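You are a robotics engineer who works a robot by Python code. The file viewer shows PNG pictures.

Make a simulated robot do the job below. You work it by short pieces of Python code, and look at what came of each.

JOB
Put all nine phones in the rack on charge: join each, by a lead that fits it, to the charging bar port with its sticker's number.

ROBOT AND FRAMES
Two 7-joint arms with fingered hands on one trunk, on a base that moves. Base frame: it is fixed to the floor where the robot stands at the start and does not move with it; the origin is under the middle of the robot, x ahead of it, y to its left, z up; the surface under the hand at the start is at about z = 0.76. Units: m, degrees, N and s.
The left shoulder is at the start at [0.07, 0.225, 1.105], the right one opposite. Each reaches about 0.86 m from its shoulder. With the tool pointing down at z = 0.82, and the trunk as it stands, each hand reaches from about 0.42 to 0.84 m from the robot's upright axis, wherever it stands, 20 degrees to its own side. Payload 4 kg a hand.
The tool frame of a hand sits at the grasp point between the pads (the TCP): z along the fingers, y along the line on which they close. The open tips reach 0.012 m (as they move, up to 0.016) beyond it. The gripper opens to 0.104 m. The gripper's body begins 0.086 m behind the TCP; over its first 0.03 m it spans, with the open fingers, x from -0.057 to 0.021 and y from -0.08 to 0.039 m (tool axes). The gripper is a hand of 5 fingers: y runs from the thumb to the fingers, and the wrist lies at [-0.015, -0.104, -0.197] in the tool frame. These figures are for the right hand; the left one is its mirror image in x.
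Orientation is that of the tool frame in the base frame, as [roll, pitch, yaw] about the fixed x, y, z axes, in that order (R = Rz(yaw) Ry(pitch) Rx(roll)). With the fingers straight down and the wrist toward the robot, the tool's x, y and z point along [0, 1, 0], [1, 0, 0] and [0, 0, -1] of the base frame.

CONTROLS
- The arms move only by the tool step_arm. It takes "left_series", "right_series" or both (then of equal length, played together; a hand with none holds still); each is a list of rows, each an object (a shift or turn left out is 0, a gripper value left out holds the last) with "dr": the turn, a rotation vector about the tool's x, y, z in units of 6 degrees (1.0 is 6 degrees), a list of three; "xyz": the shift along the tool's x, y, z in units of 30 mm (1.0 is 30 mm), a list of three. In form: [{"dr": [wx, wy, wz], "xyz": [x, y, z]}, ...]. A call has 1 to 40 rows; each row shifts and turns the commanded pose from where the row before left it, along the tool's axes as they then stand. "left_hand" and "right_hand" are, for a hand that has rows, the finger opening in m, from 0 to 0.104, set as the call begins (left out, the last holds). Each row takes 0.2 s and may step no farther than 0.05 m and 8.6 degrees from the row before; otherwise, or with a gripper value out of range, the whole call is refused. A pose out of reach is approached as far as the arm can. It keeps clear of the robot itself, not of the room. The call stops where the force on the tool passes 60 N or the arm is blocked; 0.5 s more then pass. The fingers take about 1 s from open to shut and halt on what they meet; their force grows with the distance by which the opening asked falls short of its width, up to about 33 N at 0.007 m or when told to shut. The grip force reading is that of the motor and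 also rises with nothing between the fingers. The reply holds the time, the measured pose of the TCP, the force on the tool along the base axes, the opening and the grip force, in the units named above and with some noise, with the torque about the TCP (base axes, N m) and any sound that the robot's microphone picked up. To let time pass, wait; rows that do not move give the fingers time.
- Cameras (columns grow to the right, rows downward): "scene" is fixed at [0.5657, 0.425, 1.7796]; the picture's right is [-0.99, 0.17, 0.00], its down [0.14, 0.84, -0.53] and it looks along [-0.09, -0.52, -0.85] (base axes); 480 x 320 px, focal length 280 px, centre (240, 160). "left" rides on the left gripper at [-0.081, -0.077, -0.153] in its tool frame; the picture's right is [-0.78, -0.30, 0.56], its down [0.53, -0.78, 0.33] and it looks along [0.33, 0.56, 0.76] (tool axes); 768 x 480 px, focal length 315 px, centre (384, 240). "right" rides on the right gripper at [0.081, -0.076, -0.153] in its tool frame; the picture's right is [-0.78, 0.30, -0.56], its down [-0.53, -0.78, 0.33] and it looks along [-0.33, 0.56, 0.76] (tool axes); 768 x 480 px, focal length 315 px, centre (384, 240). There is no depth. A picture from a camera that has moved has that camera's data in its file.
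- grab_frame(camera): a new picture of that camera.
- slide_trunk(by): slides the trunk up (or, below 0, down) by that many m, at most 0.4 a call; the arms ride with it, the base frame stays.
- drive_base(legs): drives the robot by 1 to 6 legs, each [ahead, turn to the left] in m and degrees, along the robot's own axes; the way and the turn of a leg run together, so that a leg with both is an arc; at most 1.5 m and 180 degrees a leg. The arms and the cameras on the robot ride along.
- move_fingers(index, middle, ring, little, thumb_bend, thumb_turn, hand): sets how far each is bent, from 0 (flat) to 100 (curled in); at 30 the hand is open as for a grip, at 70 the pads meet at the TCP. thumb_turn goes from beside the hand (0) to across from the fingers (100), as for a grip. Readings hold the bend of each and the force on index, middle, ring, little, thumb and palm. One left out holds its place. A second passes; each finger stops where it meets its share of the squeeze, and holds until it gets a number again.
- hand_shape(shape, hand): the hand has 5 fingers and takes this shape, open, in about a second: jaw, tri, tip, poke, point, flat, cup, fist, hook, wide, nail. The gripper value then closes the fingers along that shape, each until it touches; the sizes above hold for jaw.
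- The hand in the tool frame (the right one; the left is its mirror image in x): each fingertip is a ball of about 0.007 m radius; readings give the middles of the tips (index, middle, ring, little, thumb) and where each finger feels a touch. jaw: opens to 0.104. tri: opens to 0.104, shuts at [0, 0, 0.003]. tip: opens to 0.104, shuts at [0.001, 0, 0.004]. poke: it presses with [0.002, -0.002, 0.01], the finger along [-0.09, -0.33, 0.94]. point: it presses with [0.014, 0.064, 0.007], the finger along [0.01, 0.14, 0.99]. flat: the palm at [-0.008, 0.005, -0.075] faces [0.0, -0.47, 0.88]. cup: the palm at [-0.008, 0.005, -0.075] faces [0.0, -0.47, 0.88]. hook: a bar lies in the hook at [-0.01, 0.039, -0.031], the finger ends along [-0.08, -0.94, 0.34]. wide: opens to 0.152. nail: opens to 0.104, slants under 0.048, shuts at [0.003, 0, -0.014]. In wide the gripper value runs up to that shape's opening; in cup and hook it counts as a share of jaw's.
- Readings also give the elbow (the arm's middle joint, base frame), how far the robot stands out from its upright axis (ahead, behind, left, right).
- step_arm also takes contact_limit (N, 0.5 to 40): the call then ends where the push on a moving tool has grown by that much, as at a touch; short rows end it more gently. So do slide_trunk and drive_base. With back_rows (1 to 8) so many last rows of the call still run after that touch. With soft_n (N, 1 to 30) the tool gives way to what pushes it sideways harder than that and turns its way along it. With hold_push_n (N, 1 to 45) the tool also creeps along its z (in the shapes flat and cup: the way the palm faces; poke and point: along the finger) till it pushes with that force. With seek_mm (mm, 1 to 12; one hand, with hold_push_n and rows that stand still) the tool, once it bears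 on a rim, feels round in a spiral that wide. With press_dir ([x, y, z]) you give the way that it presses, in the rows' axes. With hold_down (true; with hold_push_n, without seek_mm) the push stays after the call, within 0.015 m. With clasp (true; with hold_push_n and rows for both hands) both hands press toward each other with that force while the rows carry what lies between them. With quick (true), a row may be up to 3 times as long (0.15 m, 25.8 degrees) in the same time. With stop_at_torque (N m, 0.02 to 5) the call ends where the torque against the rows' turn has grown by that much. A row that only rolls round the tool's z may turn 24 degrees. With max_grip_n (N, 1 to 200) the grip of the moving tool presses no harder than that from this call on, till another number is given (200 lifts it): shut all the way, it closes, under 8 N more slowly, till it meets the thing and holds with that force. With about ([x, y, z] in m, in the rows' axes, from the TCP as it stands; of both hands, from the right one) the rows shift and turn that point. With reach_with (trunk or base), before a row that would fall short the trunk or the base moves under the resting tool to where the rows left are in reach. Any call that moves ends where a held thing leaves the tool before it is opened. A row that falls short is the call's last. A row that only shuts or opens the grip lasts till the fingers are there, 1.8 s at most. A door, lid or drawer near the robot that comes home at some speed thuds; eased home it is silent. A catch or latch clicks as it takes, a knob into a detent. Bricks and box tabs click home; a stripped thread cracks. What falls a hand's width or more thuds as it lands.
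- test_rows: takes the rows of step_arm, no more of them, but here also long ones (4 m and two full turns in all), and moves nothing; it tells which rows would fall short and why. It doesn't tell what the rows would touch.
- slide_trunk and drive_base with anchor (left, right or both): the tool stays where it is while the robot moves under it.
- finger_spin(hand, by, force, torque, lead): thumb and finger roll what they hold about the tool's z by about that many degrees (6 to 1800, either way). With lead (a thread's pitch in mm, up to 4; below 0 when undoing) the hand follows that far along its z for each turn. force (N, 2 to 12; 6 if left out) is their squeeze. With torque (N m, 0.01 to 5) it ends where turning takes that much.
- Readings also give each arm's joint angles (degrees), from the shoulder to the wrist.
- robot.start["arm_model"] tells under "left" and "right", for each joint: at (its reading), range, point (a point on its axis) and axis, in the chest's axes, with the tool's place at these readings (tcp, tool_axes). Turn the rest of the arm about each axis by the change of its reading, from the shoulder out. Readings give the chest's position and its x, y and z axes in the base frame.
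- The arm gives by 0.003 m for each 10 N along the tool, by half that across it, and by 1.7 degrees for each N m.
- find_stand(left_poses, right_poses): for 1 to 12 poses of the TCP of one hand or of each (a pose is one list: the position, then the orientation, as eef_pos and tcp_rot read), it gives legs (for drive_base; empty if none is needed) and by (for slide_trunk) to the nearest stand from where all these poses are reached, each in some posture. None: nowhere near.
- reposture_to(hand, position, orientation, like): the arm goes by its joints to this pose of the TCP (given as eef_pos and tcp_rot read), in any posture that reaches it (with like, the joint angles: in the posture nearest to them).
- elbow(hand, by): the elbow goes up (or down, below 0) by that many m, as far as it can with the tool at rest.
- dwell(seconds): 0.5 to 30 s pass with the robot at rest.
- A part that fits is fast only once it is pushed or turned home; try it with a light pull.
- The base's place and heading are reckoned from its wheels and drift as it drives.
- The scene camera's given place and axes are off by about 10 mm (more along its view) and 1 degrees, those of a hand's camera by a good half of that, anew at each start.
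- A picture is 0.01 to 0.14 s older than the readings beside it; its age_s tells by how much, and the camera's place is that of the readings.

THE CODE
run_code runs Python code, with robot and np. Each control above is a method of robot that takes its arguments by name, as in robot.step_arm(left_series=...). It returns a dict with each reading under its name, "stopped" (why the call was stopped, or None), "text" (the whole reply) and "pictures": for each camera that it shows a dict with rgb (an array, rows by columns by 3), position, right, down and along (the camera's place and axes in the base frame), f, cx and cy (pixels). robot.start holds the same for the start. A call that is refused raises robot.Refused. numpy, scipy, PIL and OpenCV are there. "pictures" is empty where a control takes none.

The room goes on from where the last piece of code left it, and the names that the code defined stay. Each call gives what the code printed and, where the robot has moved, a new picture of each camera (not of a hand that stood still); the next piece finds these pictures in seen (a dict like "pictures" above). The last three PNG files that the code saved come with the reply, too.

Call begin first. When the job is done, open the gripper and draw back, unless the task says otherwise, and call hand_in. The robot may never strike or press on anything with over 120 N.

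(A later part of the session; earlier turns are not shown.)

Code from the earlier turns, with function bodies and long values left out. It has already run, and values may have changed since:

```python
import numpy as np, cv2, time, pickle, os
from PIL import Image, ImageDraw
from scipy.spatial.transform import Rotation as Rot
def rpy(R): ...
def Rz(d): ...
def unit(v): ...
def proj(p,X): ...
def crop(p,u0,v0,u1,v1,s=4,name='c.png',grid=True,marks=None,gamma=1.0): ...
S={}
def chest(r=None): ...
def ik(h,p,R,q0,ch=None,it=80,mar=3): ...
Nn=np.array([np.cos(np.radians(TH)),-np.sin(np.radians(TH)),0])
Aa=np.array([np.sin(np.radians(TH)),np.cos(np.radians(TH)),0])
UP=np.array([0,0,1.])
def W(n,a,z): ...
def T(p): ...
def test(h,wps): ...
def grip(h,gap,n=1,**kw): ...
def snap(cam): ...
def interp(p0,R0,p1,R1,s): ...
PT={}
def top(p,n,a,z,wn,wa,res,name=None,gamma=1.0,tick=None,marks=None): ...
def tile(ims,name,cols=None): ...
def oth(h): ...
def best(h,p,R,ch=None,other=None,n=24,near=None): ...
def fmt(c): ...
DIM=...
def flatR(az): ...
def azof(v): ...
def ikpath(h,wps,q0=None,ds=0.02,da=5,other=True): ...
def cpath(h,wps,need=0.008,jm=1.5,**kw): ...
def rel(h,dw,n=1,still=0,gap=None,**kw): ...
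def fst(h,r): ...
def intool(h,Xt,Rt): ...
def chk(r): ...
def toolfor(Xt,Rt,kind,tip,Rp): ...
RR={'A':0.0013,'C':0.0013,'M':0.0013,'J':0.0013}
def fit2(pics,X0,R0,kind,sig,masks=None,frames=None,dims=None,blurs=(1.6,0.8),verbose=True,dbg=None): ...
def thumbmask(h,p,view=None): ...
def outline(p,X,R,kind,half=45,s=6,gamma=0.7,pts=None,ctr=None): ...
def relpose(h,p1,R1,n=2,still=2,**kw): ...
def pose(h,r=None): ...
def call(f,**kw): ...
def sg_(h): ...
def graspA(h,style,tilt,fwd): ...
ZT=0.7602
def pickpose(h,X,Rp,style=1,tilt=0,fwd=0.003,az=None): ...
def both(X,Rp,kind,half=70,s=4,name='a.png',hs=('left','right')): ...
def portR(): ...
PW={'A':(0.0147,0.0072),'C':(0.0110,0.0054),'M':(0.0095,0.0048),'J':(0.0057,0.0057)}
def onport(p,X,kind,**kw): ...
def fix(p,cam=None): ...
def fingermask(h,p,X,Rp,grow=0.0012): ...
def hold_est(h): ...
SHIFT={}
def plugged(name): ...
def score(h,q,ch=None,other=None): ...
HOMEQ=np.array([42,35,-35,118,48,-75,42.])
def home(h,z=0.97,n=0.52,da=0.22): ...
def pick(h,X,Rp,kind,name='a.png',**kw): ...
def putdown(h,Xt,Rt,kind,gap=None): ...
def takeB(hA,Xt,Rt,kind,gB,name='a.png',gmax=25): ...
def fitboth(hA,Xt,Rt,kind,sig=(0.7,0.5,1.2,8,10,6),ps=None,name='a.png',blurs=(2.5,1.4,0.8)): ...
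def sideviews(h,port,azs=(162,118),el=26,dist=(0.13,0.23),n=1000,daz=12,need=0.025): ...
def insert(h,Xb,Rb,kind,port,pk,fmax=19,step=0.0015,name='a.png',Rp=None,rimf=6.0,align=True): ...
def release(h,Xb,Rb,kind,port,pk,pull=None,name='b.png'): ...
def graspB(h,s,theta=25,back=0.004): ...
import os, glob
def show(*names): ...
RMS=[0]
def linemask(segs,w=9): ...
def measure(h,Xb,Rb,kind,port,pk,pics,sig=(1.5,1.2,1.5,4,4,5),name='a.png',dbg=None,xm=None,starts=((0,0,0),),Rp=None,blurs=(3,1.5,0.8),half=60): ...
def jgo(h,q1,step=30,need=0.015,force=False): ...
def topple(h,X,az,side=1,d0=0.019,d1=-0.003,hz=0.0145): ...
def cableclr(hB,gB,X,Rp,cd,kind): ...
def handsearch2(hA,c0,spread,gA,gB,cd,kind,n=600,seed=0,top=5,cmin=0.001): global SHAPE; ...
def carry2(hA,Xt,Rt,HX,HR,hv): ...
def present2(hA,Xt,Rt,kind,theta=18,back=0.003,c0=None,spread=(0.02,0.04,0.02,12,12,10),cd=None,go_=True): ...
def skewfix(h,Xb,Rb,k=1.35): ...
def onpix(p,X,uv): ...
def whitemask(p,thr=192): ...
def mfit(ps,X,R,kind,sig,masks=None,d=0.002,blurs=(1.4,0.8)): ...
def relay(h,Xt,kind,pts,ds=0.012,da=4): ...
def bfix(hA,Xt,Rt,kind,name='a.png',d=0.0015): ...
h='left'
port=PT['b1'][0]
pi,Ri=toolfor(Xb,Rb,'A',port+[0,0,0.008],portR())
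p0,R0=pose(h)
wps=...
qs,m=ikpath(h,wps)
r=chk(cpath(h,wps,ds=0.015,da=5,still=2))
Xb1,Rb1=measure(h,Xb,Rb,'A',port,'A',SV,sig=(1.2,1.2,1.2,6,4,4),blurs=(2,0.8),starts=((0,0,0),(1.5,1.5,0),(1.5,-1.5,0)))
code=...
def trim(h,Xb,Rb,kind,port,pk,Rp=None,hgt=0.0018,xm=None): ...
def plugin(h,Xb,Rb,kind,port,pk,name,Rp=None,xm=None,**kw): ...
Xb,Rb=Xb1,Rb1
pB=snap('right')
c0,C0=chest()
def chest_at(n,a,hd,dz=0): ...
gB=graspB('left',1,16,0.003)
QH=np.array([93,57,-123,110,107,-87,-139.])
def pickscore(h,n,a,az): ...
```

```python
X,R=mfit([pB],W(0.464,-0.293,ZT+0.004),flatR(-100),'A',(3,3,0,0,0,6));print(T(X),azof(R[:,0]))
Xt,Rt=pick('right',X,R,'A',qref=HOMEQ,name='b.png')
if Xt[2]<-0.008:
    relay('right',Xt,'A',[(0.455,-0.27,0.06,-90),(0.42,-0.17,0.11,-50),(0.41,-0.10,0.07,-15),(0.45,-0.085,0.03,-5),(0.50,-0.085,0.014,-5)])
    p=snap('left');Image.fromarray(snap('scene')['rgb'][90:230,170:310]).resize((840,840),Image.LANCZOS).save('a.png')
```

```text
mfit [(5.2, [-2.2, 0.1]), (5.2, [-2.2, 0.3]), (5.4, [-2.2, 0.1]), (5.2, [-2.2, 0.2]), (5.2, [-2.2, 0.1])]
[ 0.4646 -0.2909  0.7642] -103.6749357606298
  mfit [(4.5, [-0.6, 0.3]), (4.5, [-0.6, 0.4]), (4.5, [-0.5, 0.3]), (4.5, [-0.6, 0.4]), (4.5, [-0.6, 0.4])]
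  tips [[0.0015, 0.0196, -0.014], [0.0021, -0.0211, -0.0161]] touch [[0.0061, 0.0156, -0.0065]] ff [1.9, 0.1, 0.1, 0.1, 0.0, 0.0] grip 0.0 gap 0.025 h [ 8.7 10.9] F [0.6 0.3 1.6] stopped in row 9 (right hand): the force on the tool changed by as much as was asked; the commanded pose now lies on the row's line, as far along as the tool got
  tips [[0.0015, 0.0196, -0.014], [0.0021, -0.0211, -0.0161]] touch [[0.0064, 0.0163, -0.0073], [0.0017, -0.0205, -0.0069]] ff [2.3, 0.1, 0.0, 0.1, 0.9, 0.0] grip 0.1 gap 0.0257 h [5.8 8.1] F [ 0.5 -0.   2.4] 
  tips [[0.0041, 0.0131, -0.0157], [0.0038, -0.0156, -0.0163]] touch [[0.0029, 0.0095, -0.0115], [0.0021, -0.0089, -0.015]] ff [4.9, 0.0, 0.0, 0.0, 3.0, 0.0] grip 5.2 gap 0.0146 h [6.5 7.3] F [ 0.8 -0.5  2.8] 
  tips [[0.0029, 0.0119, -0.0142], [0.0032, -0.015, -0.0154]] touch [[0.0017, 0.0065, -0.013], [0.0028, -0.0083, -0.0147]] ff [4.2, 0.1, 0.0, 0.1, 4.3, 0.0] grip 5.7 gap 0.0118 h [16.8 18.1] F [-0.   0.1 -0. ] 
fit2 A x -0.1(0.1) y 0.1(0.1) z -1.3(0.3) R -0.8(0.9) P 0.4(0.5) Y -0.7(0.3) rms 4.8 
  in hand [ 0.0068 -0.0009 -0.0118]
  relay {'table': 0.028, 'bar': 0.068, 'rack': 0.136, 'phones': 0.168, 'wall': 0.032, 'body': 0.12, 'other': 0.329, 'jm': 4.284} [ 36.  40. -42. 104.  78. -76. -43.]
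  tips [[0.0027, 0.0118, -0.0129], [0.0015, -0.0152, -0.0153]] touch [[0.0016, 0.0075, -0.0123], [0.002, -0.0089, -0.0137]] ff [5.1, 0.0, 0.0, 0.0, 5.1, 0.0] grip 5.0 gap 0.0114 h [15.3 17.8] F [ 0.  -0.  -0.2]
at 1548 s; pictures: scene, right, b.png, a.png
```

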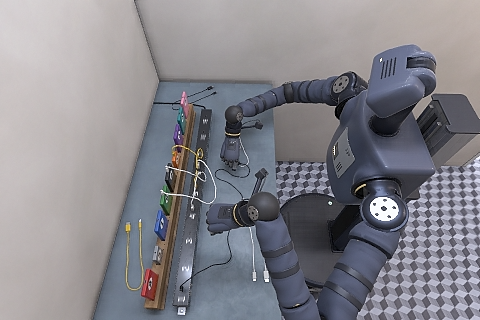

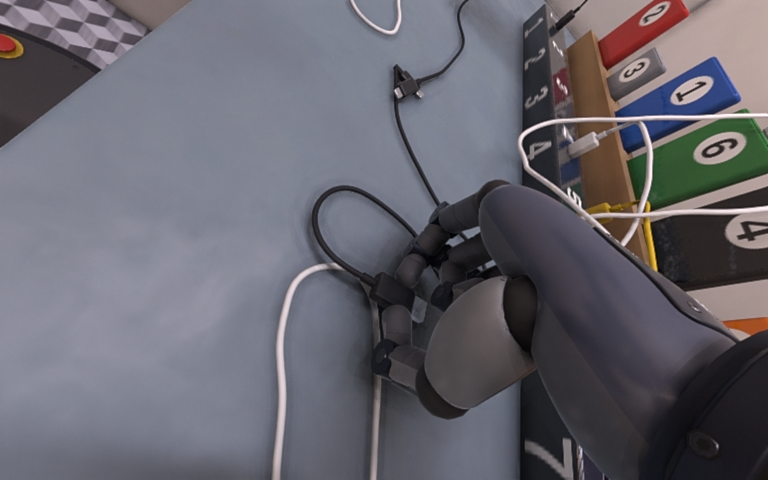

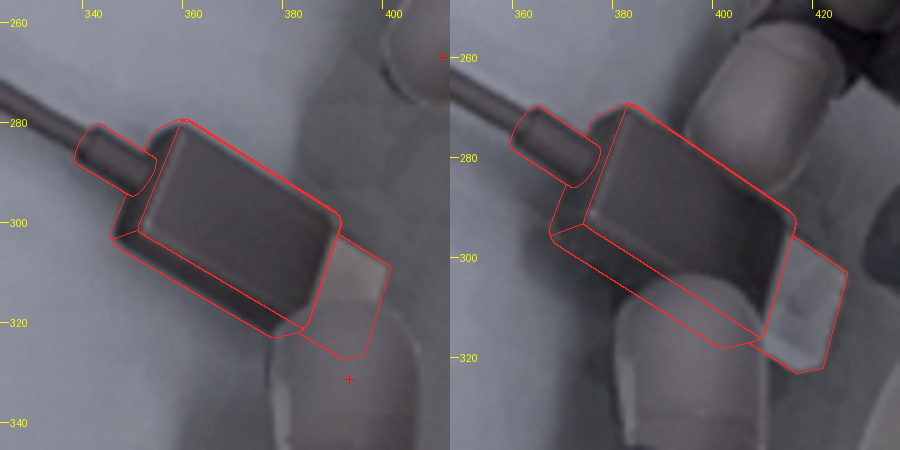

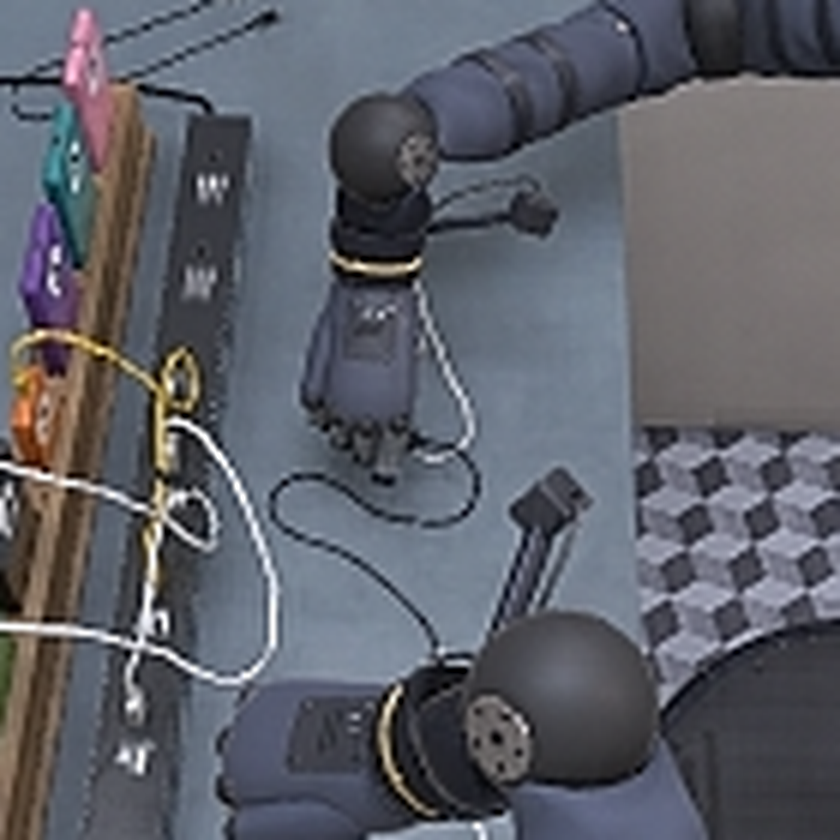

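```python
top(snap('right'),0.48,-0.02,ZT+0.003,0.30,0.36,0.0004,'a.png',gamma=0.75)
```

```text
at 1548 s; pictures: a.png
```

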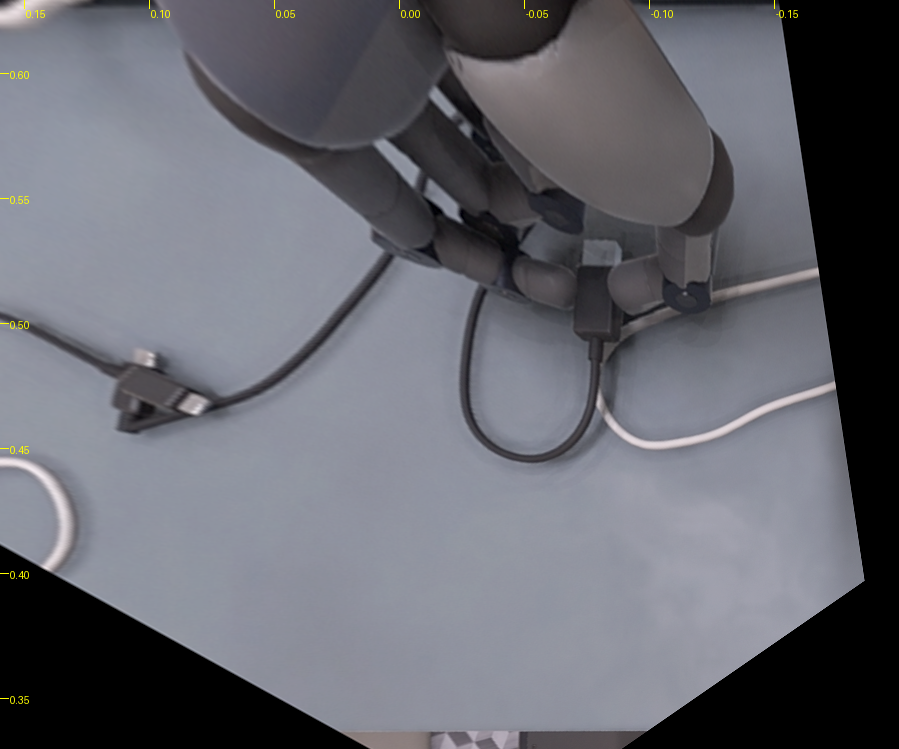

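```python
relay('right',Xt,'A',[(0.545,-0.10,0.013,-12)])
X,R=putdown('right',Xt,Rt,'A');p=snap('right');X,R=mfit([p],X,R,'A',(3,3,0,0,0,10),masks=[thumbmask('right',p)]);print(T(X),azof(R[:,0]))
outline(p,X,R,'A',70,4).save('b.png')
chk(rel('right',W(-0.02,-0.02,0.07),4,1));home('right',1.0,da=0.36,n=0.50)
sc,q=pickscore('left',*T(X)[:2],azof(R[:,0]));print(sc,q)
```

```text
relay {'table': 0.027, 'bar': 0.023, 'rack': 0.091, 'phones': 0.122, 'wall': 0.153, 'body': 0.231, 'other': 0.335, 'jm': 39.788} [ 38.  39. -41.  96.  77. -74. -42.]
  tips [[0.0027, 0.0118, -0.0129], [0.0015, -0.0152, -0.0153]] touch [[0.0022, 0.0073, -0.012], [0.0015, -0.0092, -0.0135]] ff [5.1, 0.0, 0.1, 0.1, 5.1, 0.0] grip 5.4 gap 0.0114 h [14.4 16.8] F [ 0.6  0.2 -0.1] 
  mfit [(4.3, [0.1, -1.6]), (4.2, [0.2, -1.5]), (4.3, [0.0, -1.8]), (4.3, [0.2, -1.5]), (4.3, [0.1, -1.6])]
[ 0.5452 -0.1006  0.7642] -12.09754835420297
1.0377122480325502 [  79.4165   -0.1703 -102.6146   61.3116  117.2881  -48.0491  -54.8014]
at 1562 s; pictures: scene, right, b.png
```

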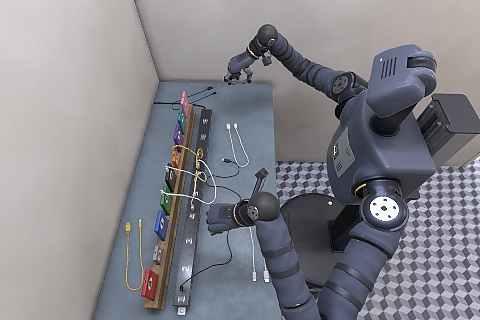

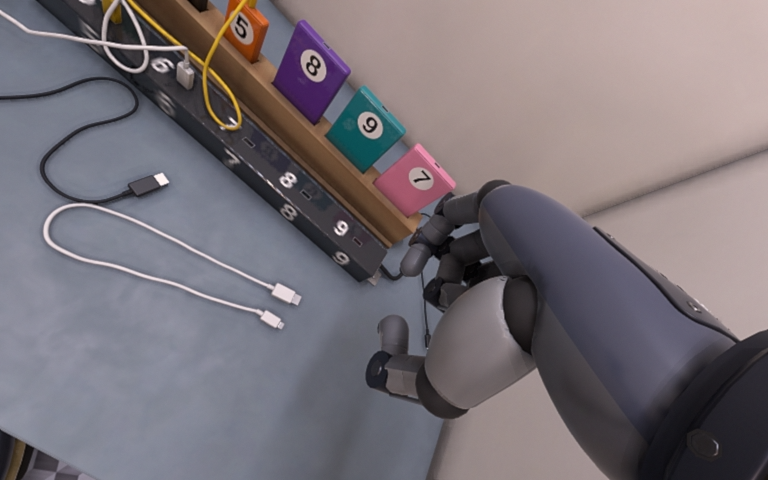

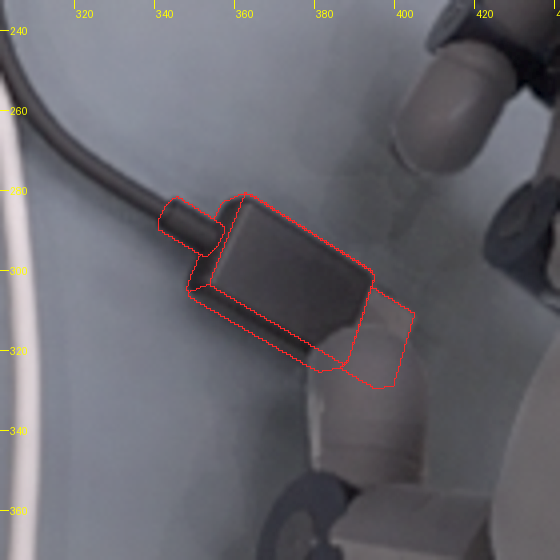

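```python
Xt,Rt=pick('left',X,R,'A',qref=q,name='b.png')
if Xt[2]<-0.008:
    relay('left',Xt,'A',[(0.53,-0.09,0.035,-5)])
    Xt,Rt,gB=present2('left',Xt,Rt,'A',theta=16,c0=[0.51,0.02,0.92,40,10,-58])
    Xt,Rt=fitboth('left',Xt,Rt,'A',sig=(0.7,0.5,0.8,5,5,4),name='c.png',blurs=(1.4,0.8));print(Xt,rpy(graspA('left',1,0,0)[1].T@Rt).round(1))
    Xt2,im=bfix('left',Xt,Rt,'A');tile([Image.open('c.png').copy(),im],'a.png');os.remove('c.png')
```

```text
mfit [(4.2, [-0.8, -1.2]), (5.3, [-0.8, -0.5]), (4.0, [-0.8, -1.3]), (4.2, [-0.8, -1.2]), (4.2, [-0.8, -1.2])]
  tips [[-0.0018, 0.0206, -0.0139], [-0.0025, -0.0189, -0.015]] touch [[-0.006, 0.0157, -0.0064]] ff [0.8, 0.0, 0.0, 0.0, 0.0, 0.0] grip 0.0 gap 0.0255 h [6.8 7.7] F [ 0.2 -0.7  1.5] stopped in row 8 (left hand): the force on the tool changed by as much as was asked; the commanded pose now lies on the row's line, as far along as the tool got
  tips [[-0.0018, 0.0206, -0.0139], [-0.0025, -0.0189, -0.015]] touch [[-0.0058, 0.0149, -0.0066]] ff [2.6, 0.0, 0.0, 0.0, 0.3, 0.0] grip 0.0 gap 0.025 h [6.9 7.7] F [-0.1 -0.9  2.7] 
  tips [[-0.0041, 0.0131, -0.0151], [-0.0035, -0.015, -0.0157]] touch [[-0.0051, 0.0111, -0.013], [-0.0025, -0.0091, -0.0153]] ff [4.8, 0.1, 0.0, 0.0, 3.3, 0.0] grip 5.2 gap 0.0147 h [7.4 7.8] F [ 0.1 -0.6  2.5] 
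  tips [[-0.0025, 0.0118, -0.0143], [-0.0032, -0.0153, -0.0151]] touch [[-0.0032, 0.0065, -0.0141], [-0.0036, -0.0084, -0.0138]] ff [4.2, 0.0, 0.0, 0.0, 4.2, 0.0] grip 5.2 gap 0.0119 h [18.2 18.8] F [-0.3  0.  -0.2] 
fit2 A x 0.1(0.2) y 0.3(0.2) z -0.7(0.3) R 3.3(1.0) P 0.3(0.6) Y -0.7(0.4) rms 4.4 
  in hand [-0.007  -0.0009 -0.011 ]
  relay {'table': 0.04, 'bar': 0.038, 'rack': 0.103, 'phones': 0.118, 'wall': 0.307, 'body': 0.211, 'other': 0.212, 'jm': 26.485} [  81.    6. -100.   74.  106.  -46.  -36.]
  tips [[-0.0025, 0.0118, -0.0143], [-0.0032, -0.0153, -0.0151]] touch [[-0.0029, 0.0077, -0.014], [-0.0033, -0.0097, -0.0138]] ff [4.2, 0.2, 0.1, 0.0, 4.3, 0.1] grip 5.2 gap 0.0119 h [38.1 38.9] F [ 0.  -0.2 -0.3] 
200
  1.07 cc 0.0069 [  0.518   0.013   0.914  47.888  20.199 -67.08 ] [  4.  17. -35. 121. -10. -10.  47.] [  42.   47.  -46.  111.  119.  -49. -106.] [ 0.52 -0.52  0.68]
  carry {'table': 0.052, 'bar': 0.051, 'rack': 0.107, 'phones': 0.117, 'wall': 0.165, 'body': 0.122, 'other': 0.215, 'jm': 23.898}
  tips [[-0.0042, 0.0122, -0.0136], [-0.0024, -0.0134, -0.0151]] touch [[-0.0033, 0.0072, -0.0141], [-0.0025, -0.0081, -0.0149]] ff [4.7, 0.1, 0.1, 0.0, 4.7, 0.1] grip 4.9 gap 0.012 h [164.4 142.1] F [ 0.8 -0.2  0. ] 
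fit2 A x 0.5(0.1) y -1.1(0.1) z -1.7(0.2) R 7.0(0.5) P -2.8(0.2) Y -0.3(0.2) rms 7.7 
  in A [-0.0065  0.0001 -0.0092] [10.6 -2.8 -1.2]
fit2 A x 0.1(0.0) y -0.1(0.0) z -0.4(0.1) R -0.5(0.4) P -1.0(0.2) Y -0.2(0.1) rms 8.6 
[-0.0064  0.0001 -0.0088] [10.1 -3.7 -1.5]
  bfix [(9.2, [0.1, 1.4]), (9.6, [0.4, 0.7]), (9.7, [-0.6, 0.8]), (7.4, [0.1, 2.3]), (9.9, [0.3, -1.0])]
at 1609 s; pictures: scene, right, left, b.png
```

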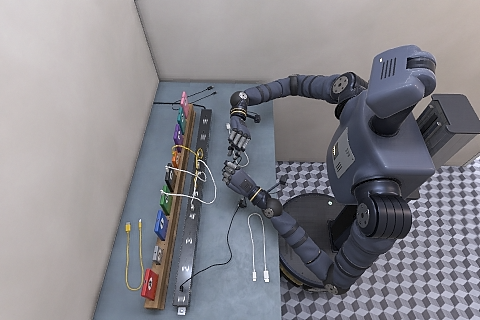

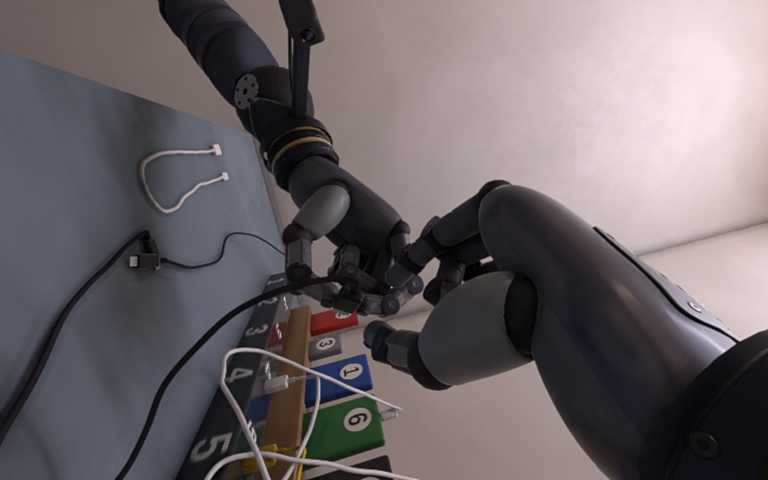

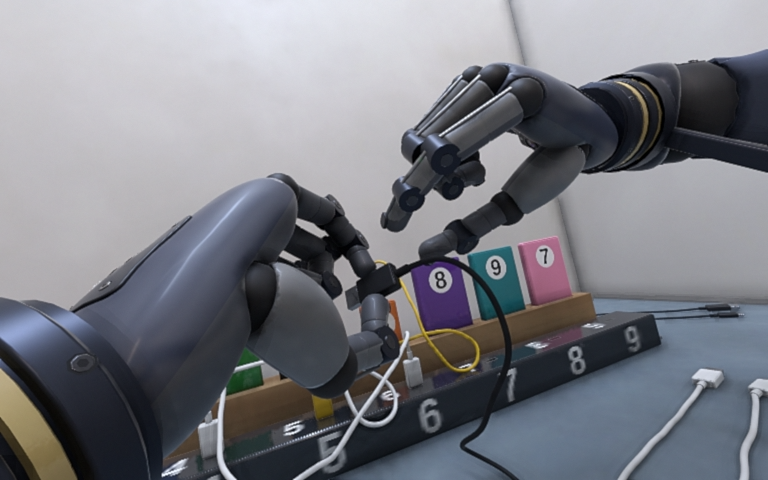

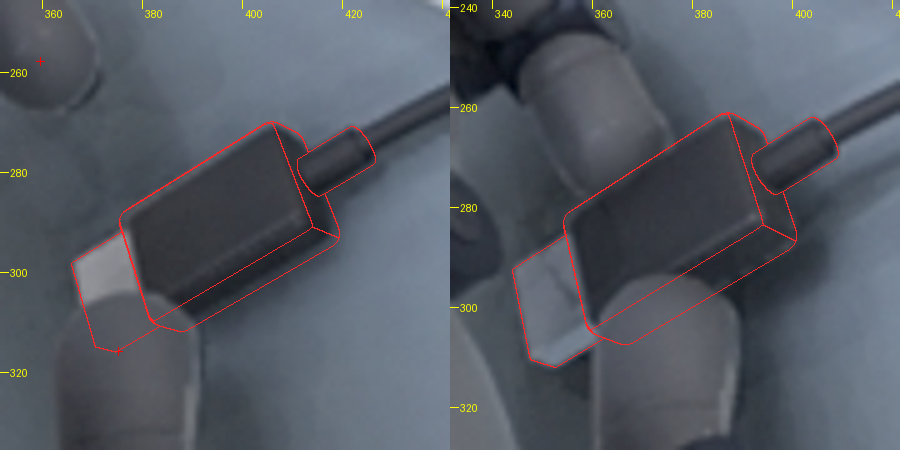

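```python
Xb,Rb=takeB('left',Xt,Rt,'A',gB,gmax=24,name='b.png');print(Xb)
h='right';home('left',1.02,da=0.2);port=PT['b7'][0]
call(robot.dwell,seconds=0.5);Xb,Rb=skewfix(h,Xb,Rb)
pi,Ri=toolfor(Xb,Rb,'A',port+[0,0,0.008],portR());p0,R0=pose(h)
wps=[(W(0.52,-0.08,0.92),interp(p0,R0,pi,Ri,0.4)[1]),(W(0.56,-0.17,0.89),interp(p0,R0,pi,Ri,0.85)[1]),(pi+W(-0.01,-0.035,0.04),Ri)]
qs,m=ikpath(h,wps);print(fmt(m),qs[-1].round(),test(h,wps)[:80])
r=chk(cpath(h,wps,ds=0.015,da=5,still=2));fst(h,r)
pr=snap('right');pl=snap('left');crop(pr,200,150,440,400,4,'a.png')
```

```text
> stopped in row 1 (right hand): the held thing left the tool; the commanded pose is now the measured one
Traceback (most recent call last):
  File "code179", line 1, in <module>
    Xb,Rb=takeB('left',Xt,Rt,'A',gB,gmax=24,name='b.png');print(Xb)
          ~~~~~^^^^^^^^^^^^^^^^^^^^^^^^^^^^^^^^^^^^^^^^^^
Stop: stopped in row 1 (right hand): the held thing left the tool; the commanded pose is now the measured one
at 1613 s; pictures: scene, right
```

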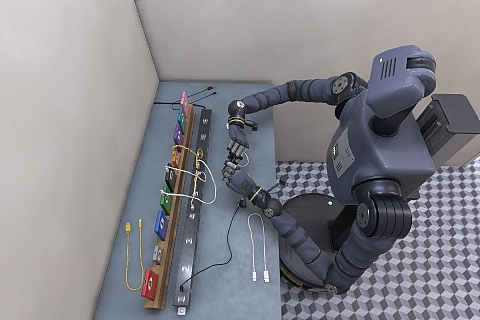

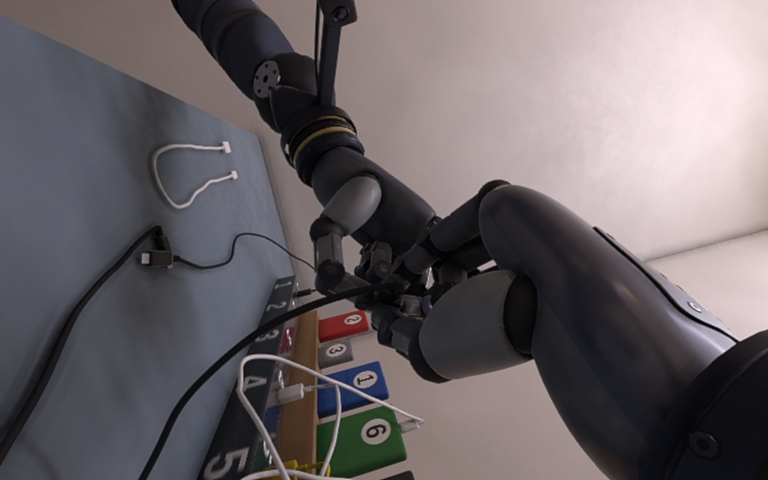

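```python
r=call(robot.dwell,seconds=0.5);fst('left',r);fst('right',r)
X,Rp=intool('left',Xt,Rt);ps,ims=both(X,Rp,'A',50,7,'a.png')
```

```text
tips [[-0.0042, 0.0122, -0.0136], [-0.0025, -0.0155, -0.0148]] touch [[-0.0029, 0.0069, -0.0139], [-0.0032, -0.0089, -0.0143]] ff [4.4, 0.0, 0.0, 0.0, 4.6, 0.0] grip 4.9 gap 0.0117 h [165.4 141.3] F [ 1.1 -0.9 -0.8] 
  tips [[0.0008, 0.0077, 0.0033], [0.0012, -0.0096, 0.0]] touch [[0.0007, 0.0038, 0.004], [0.0015, -0.0043, 0.0006]] ff [7.2, 0.0, 0.0, 0.0, 5.9, 0.0] grip 9.9 gap 0.0117 h [160.9 153. ] F [-0.7  0.2  0.8]
at 1614 s; pictures: scene, right, a.png
```

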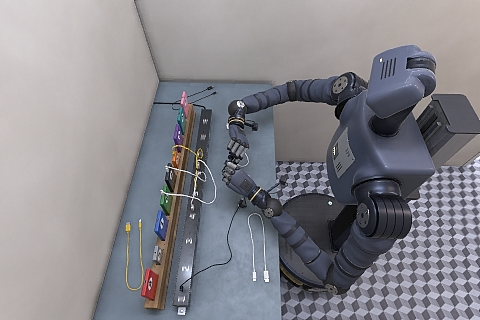

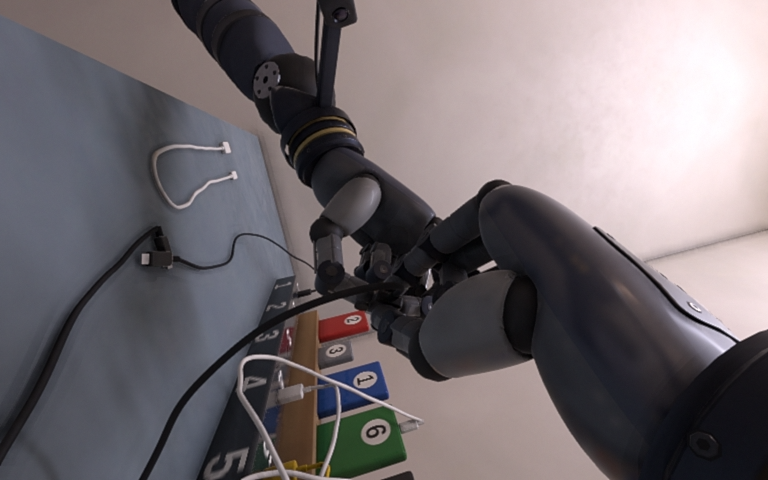

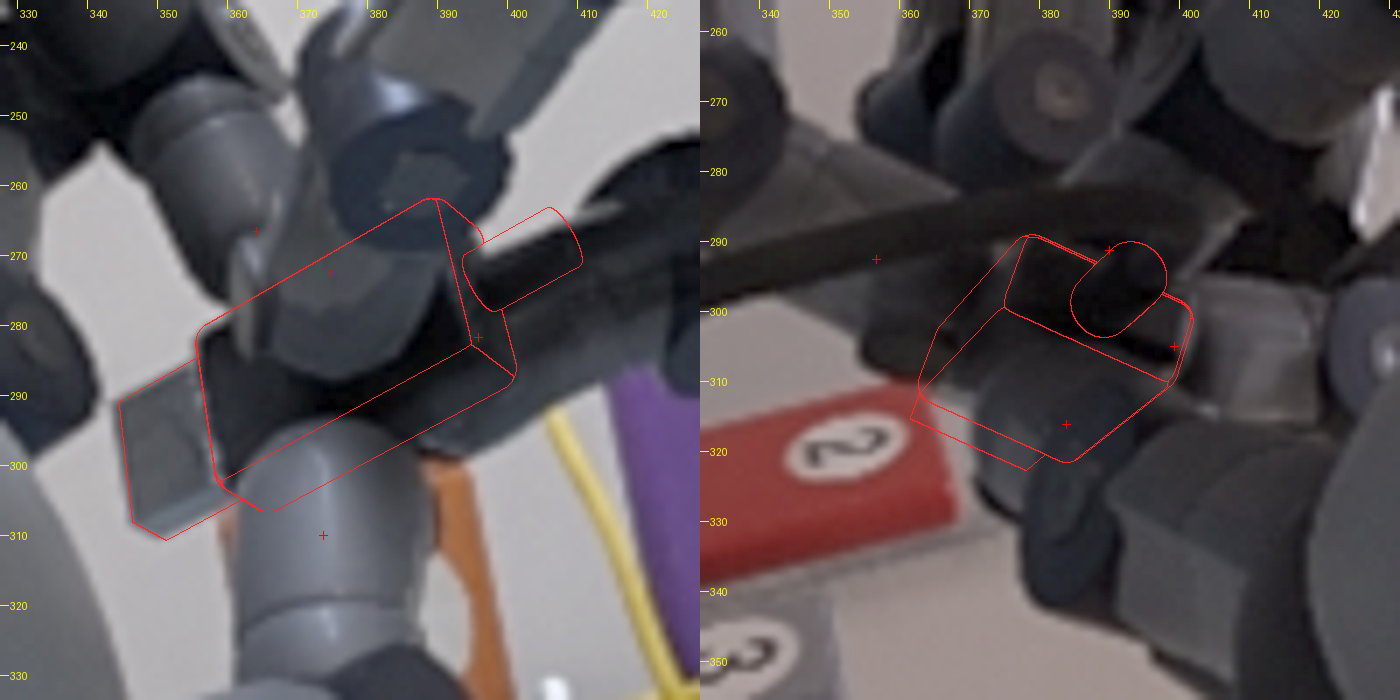

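```python
code='''
def takeB2(hA,Xt,Rt,kind,gmax):
    hB=oth(hA);X,Rp=intool(hA,Xt,Rt);p,R=pose(hB);Xb,Rb=R.T@(X-p),R.T@Rp;Xb[1]+=0.0005
    grip(hA,0.032,4,max_grip_n=200);r=chk(grip(hB,0.0,5,max_grip_n=gmax));fst(hB,r)
    chk(rel(hA,Rp[:,0]*0.025+Rp[:,2]*0.012,3,0));r=chk(rel(hA,Rp[:,0]*0.01+Rp[:,2]*0.05,3,1));return Xb,Rb
'''
open('lib66.py','w').write(code);exec(code)
Xb,Rb=takeB2('left',Xt,Rt,'A',24);print(Xb)
h='right';home('left',1.02,da=0.2);port=PT['b7'][0]
call(robot.dwell,seconds=0.5);Xb,Rb=skewfix(h,Xb,Rb)
pi,Ri=toolfor(Xb,Rb,'A',port+[0,0,0.008],portR());p0,R0=pose(h)
wps=[(W(0.52,-0.08,0.92),interp(p0,R0,pi,Ri,0.4)[1]),(W(0.56,-0.17,0.89),interp(p0,R0,pi,Ri,0.85)[1]),(pi+W(-0.01,-0.035,0.04),Ri)]
qs,m=ikpath(h,wps);print(fmt(m),qs[-1].round(),test(h,wps)[:80])
r=chk(cpath(h,wps,ds=0.015,da=5,still=2));fst(h,r)
pr=snap('right');pl=snap('left');crop(pr,200,150,440,400,4,'a.png')
```

```text
tips [[0.0011, 0.0072, 0.003], [0.0011, -0.0088, 0.0007]] touch [[0.001, 0.0038, 0.0027], [0.0003, -0.0033, 0.0008]] ff [19.9, 0.0, 0.0, 0.1, 19.9, 0.1] grip 24.6 gap 0.0087 h [160.5 153.1] F [-0.   0.2  0. ] 
[ 0.0005 -0.0007  0.008 ]
  skew -4.3
{'table': 0.105, 'bar': 0.101, 'rack': 0.085, 'phones': 0.043, 'wall': 0.042, 'body': 0.162, 'other': 0.235, 'jm': 14.775} [ 52.  49. -45. 104.  51. -73.  53.] every row is in reach
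right fingertips at the last pose, as now bent (base frame
  tips [[0.0023, 0.0073, 0.0027], [0.0013, -0.0085, 0.0006]] touch [[0.001, 0.0044, 0.003], [0.001, -0.0043, 0.0018]] ff [20.6, 0.1, 0.0, 0.1, 20.5, 0.0] grip 24.1 gap 0.0081 h [115.7 117.4] F [ 0.1 -0.  -0.1]
at 1636 s; pictures: scene, right, left, a.png
```

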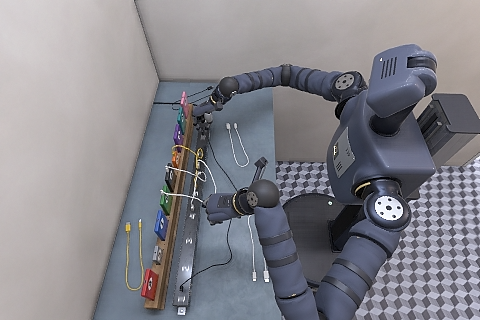

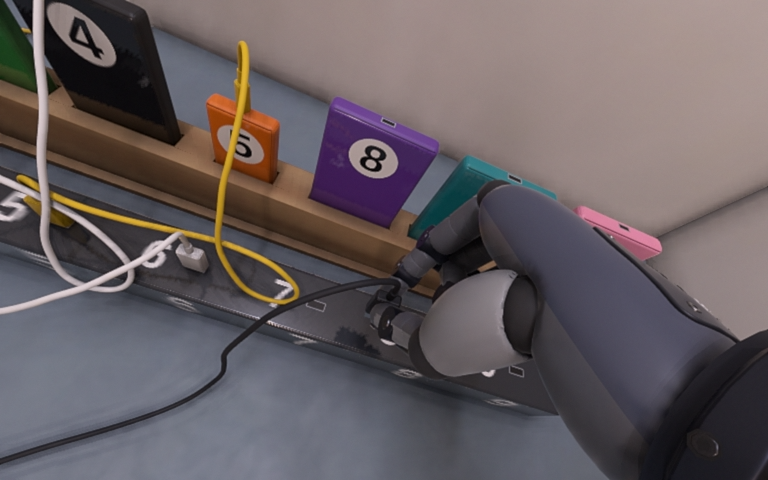

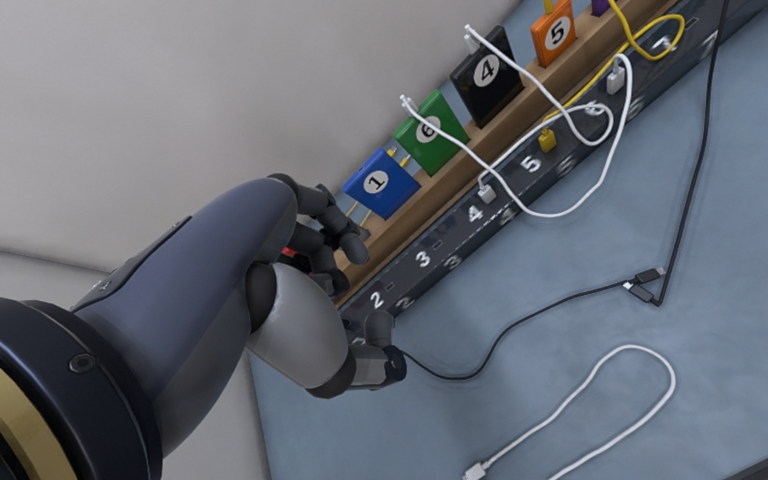

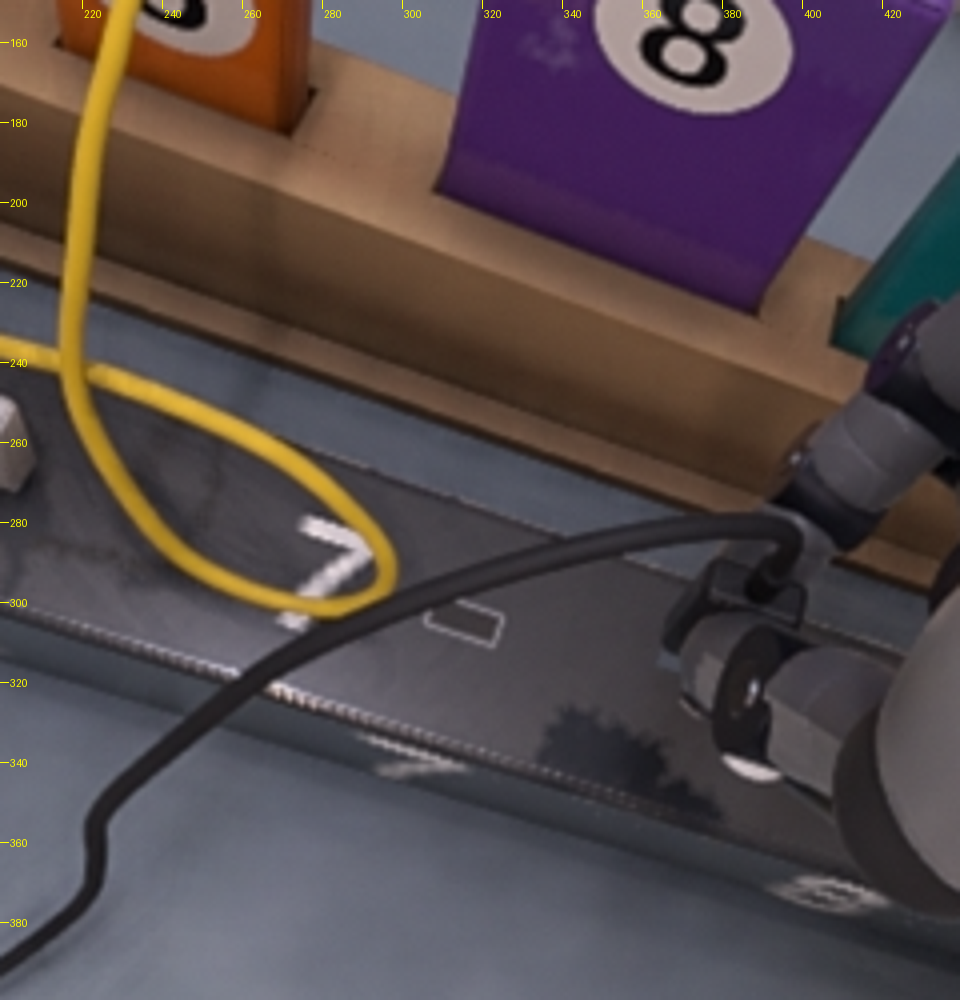

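```python
r=chk(cpath(h,[(pi+W(0,-0.012,0.006),Ri),(pi,Ri)],ds=0.01,still=2));fst(h,r)
SV=sideviews(h,port,azs=(128,178),el=28,daz=10,n=1500)
for p in SV:
    v=fix(p)['position']-port;print(round(azof(v)),np.linalg.norm(v).round(3),np.degrees(np.arcsin(v[2]/np.linalg.norm(v))).round(),p['q'].round())
Xb1,Rb1=measure(h,Xb,Rb,'A',port,'A',SV,sig=(1.2,1.2,1.2,6,4,4),blurs=(2,0.8),starts=((0,0,0),(1.5,1.5,0),(1.5,-1.5,0)))
```

```text
tips [[0.0023, 0.0073, 0.0027], [0.0013, -0.0085, 0.0006]] touch [[0.0006, 0.0037, 0.0032], [0.0012, -0.0043, 0.002]] ff [20.5, 0.0, 0.0, 0.0, 20.5, 0.0] grip 23.5 gap 0.0081 h [76.4 78.1] F [0.1 0.3 0. ] 
133 0.267 33.0 [  98.    5. -110.   99.   79.  -29.  -95.]
161 0.31 30.0 [ 71. -11. -96. 101.  14. -75. -80.]
  rim score 0.60 [-0.4 -0.6  0.3]
  rim score 0.39 [-0.3 -0.8 -0. ]
fit2 A x 1.2(0.1) y -2.3(0.1) z 3.6(0.1) R 2.0(0.7) P -0.9(0.3) Y 0.1(0.3) rms 6.6 
fit2 A x -0.8(0.1) y -3.0(0.1) z 2.9(0.1) R 0.5(0.7) P -1.1(0.4) Y 0.2(0.4) rms 6.9 
fit2 A x -0.6(0.1) y -0.8(0.1) z 3.1(0.1) R 1.1(0.8) P -0.3(0.3) Y -0.2(0.3) rms 6.4 
  tip-port mm [ 2.49 -1.89  6.21] turn n,a,z deg [-0.3 -0.3 -1.1] Xb [-0.0016  0.0028  0.0091]
at 1656 s; pictures: scene, right, left, a.png
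```

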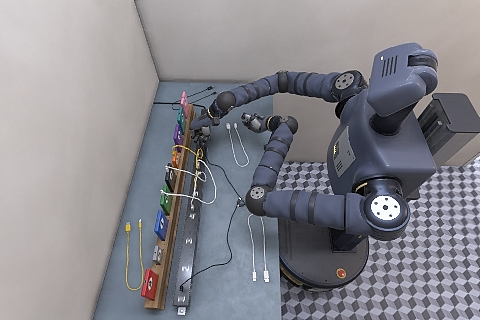

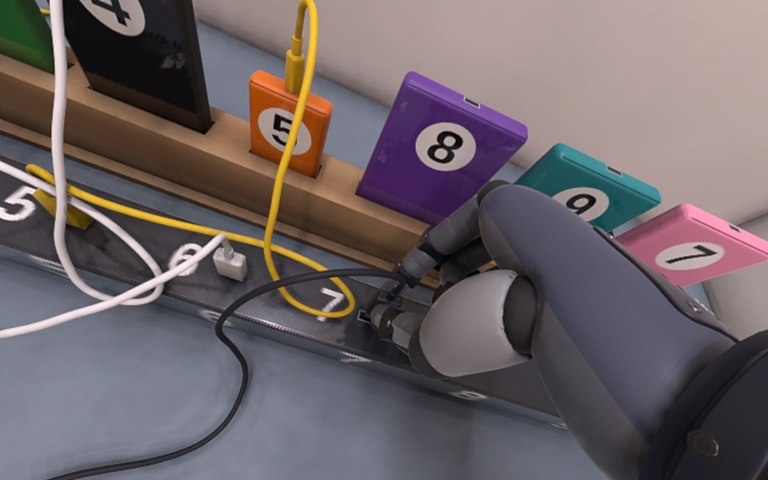

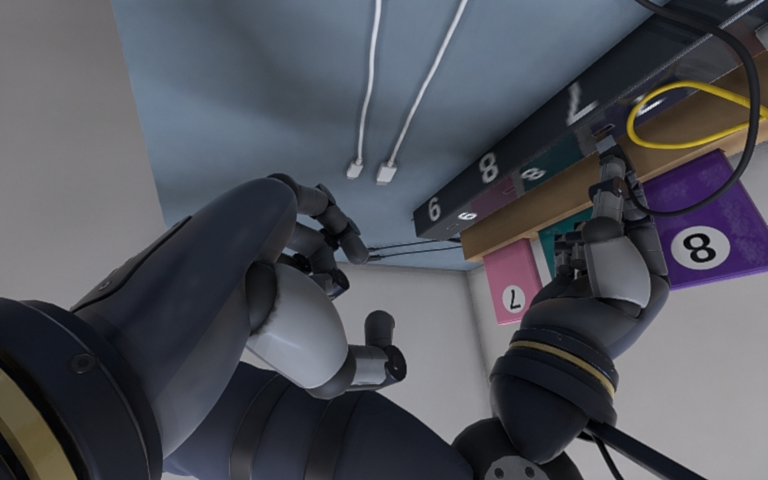

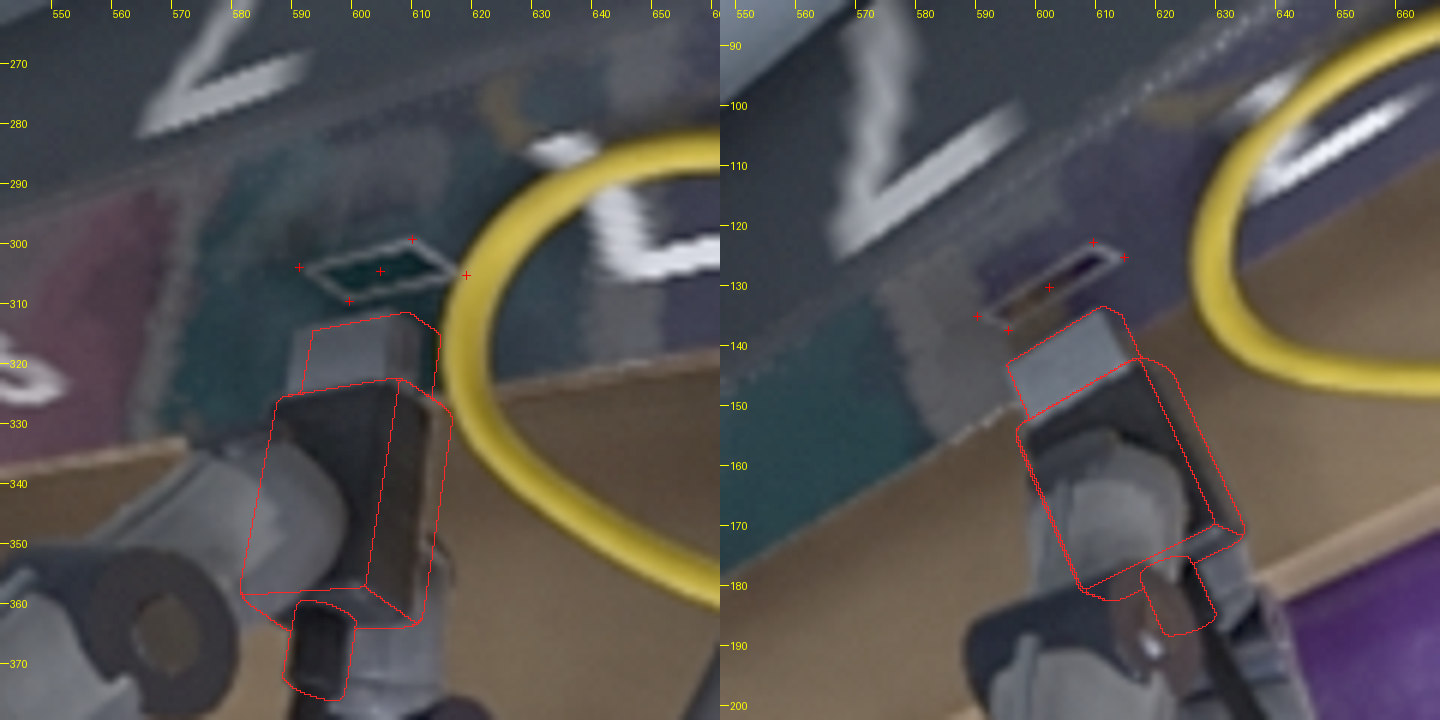

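```python
qs_=[onport(p,port,'A')[0] for p in SV];Xw,Rw=intool(h,Xb,Rb)
ms=[(fingermask(h,q,Xw,Rw,grow=0.0005)>0) for q in qs_];out=[]
for dy,dz in ((-2,0),(-3,1),(-1,-1)):
    X_,R_,d_=fit2(qs_,Xw+Rw@np.array([1,dy,dz])*1e-3,Rw,'A',(1,1,1,4,3,3),masks=ms,blurs=(1.2,0.8),dims=[0,1,2]);out.append((RMS[0],X_,R_,d_))
    print((T(X_+R_[:,0]*(d_[0]/2+d_[3])-port)*1e3).round(2),np.degrees(T(Rot.from_matrix(R_@portR().T).as_rotvec())).round(1))
_,X_,R_,d_=min(out,key=lambda o:o[0]);DIM['K']=list(d_[:6]);RR['K']=RR['A']
w,hh=PW['A'];cs=[port+i*w/2*Aa+j*hh/2*Nn for i in(-1,1) for j in(-1,1)]
tile([outline(q,X_,R_,'K',40,9,pts=cs,ctr=proj(q,port+[0,0,0.014])) for q in qs_],'a.png')
```

```text
fit2 A x -1.0(0.1) y -0.0(0.1) z 1.9(0.2) R 2.0(1.0) P 1.8(0.5) Y -1.8(0.4) rms 5.5 [25.6 15.3  8.4  9.  12.   4.5  1.8]
[ 0.49 -2.21  7.34] [-1.9  1.9 -2. ]
fit2 A x -0.9(0.1) y 0.8(0.1) z 1.2(0.2) R 1.1(1.0) P 2.2(0.5) Y -1.4(0.4) rms 5.5 [25.6 15.5  8.3  9.  12.   4.5  1.8]
[ 0.58 -2.29  7.26] [-1.5  2.2 -1.1]
fit2 A x -1.3(0.1) y -0.7(0.1) z 2.4(0.2) R 1.6(0.9) P 0.9(0.5) Y -2.5(0.4) rms 5.6 [25.8 14.9  7.4  9.  12.   4.5  1.8]
[ 0.29 -2.12  7.46] [-2.6  1.  -1.6]
at 1656 s; pictures: a.png
```

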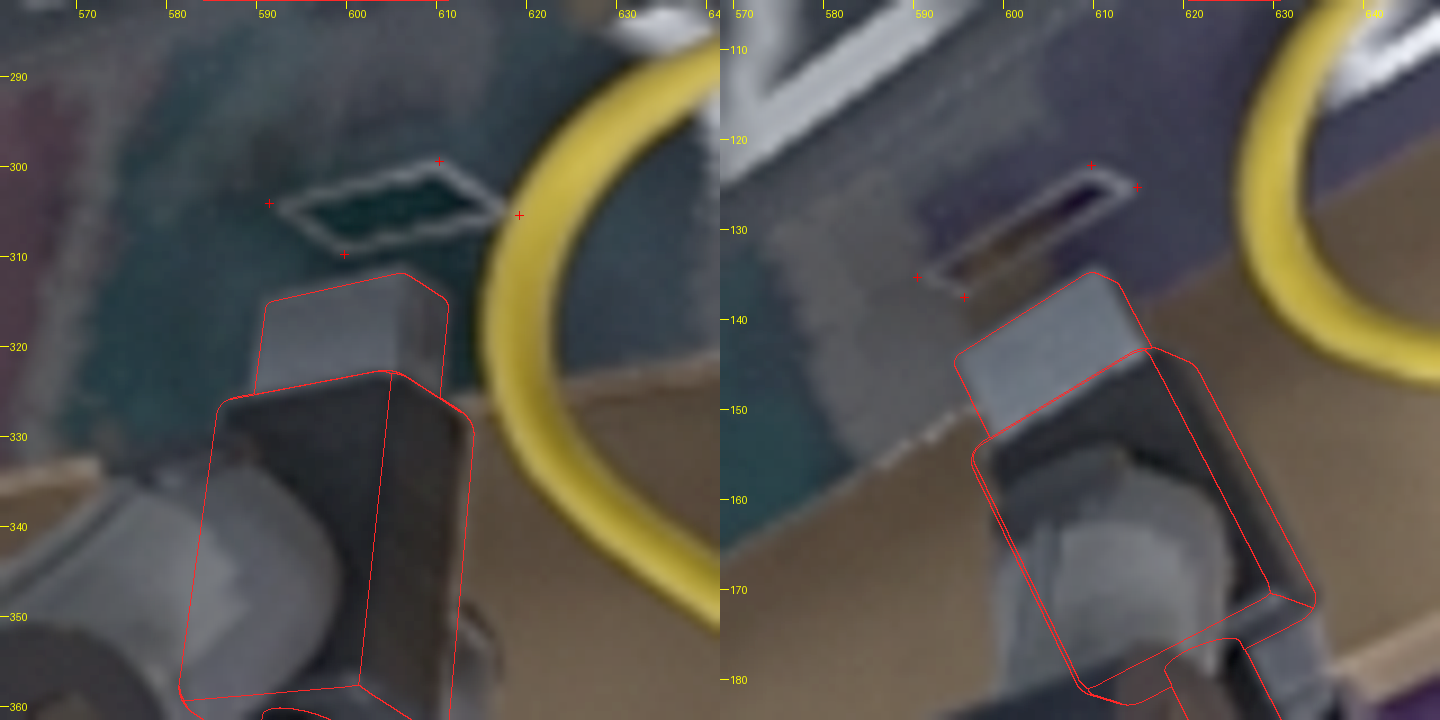

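```python
DA={'w':[0.026,0.016,0.008,0.009,0.012,0.0045],'k':[0.0256,0.0151,0.0078,0.009,0.012,0.0045]}
DIM['A']=DA['k'];RR['A']=0.002
tp,tR=pose(h);Xb,Rb=tR.T@(X_-tp),tR.T@R_
ok=plugin(h,Xb,Rb,'A',port,'A','b7')
```

```text
trim -0.75 mm along [0.32 0.95 0.  ] rms 5.8
    [ 1.3 -0.3  0.6] [-0.1  0.2 -0.2] depth 0.3
    [ 1.2 -0.  -0.6] [ 0.  -0.1 -0. ] depth -1.1
    [ 1.8 -0.6 -1.4] [0.8 0.1 0.5] depth -2.2
    [ 1.1 -0.4 -2.5] [ 1.4 -0.   1.8] depth -2.8
    [ 0.8 -0.6 -2.9] [ 1.4 -0.4  3.6] depth -3.0
    [ 0.8 -1.8 -3.7] [ 0.7 -0.2  4. ] depth -4.3
    [ 0.6 -1.7 -4.1] [ 1.2 -0.3  5.8] depth -4.6
    [ 1.7 -1.8 -4.5] [0.5 0.  6.5] depth -5.6
    [ 1.5 -1.9 -4.8] [ 0.8 -0.9  7. ] depth -6.8
    [ 0.4  0.3 -6.7] [ 0.7 -0.8  9.3] depth -6.6
    [ 0.1 -0.  -7.1] [ 0.7 -0.5 10.3] depth -7.5
    [ 1.7 -0.6 -7.6] [ 0.5 -0.3 11.8] depth -7.9
  > heard: snap
    [  2.4  -2.7 -10.8] [ 1.5 -0.3  9.1] depth -11.3
    [  2.5  -2.1 -11.2] [ 1.8 -0.5 10.4]
  tips [[0.0012, 0.0068, 0.0024], [0.0013, -0.0085, 0.0006]] touch [[0.0013, 0.0033, 0.003], [0.0012, -0.0043, 0.0009]] ff [23.7, 0.1, 0.1, 0.1, 21.4, 0.1] grip 24.0 gap 0.0083 h [56.9 57.9] F [ 1.8 -0.5 10.4] 
  force before opening -0.36
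SEATED
at 1684 s; pictures: scene, right, a.png
```

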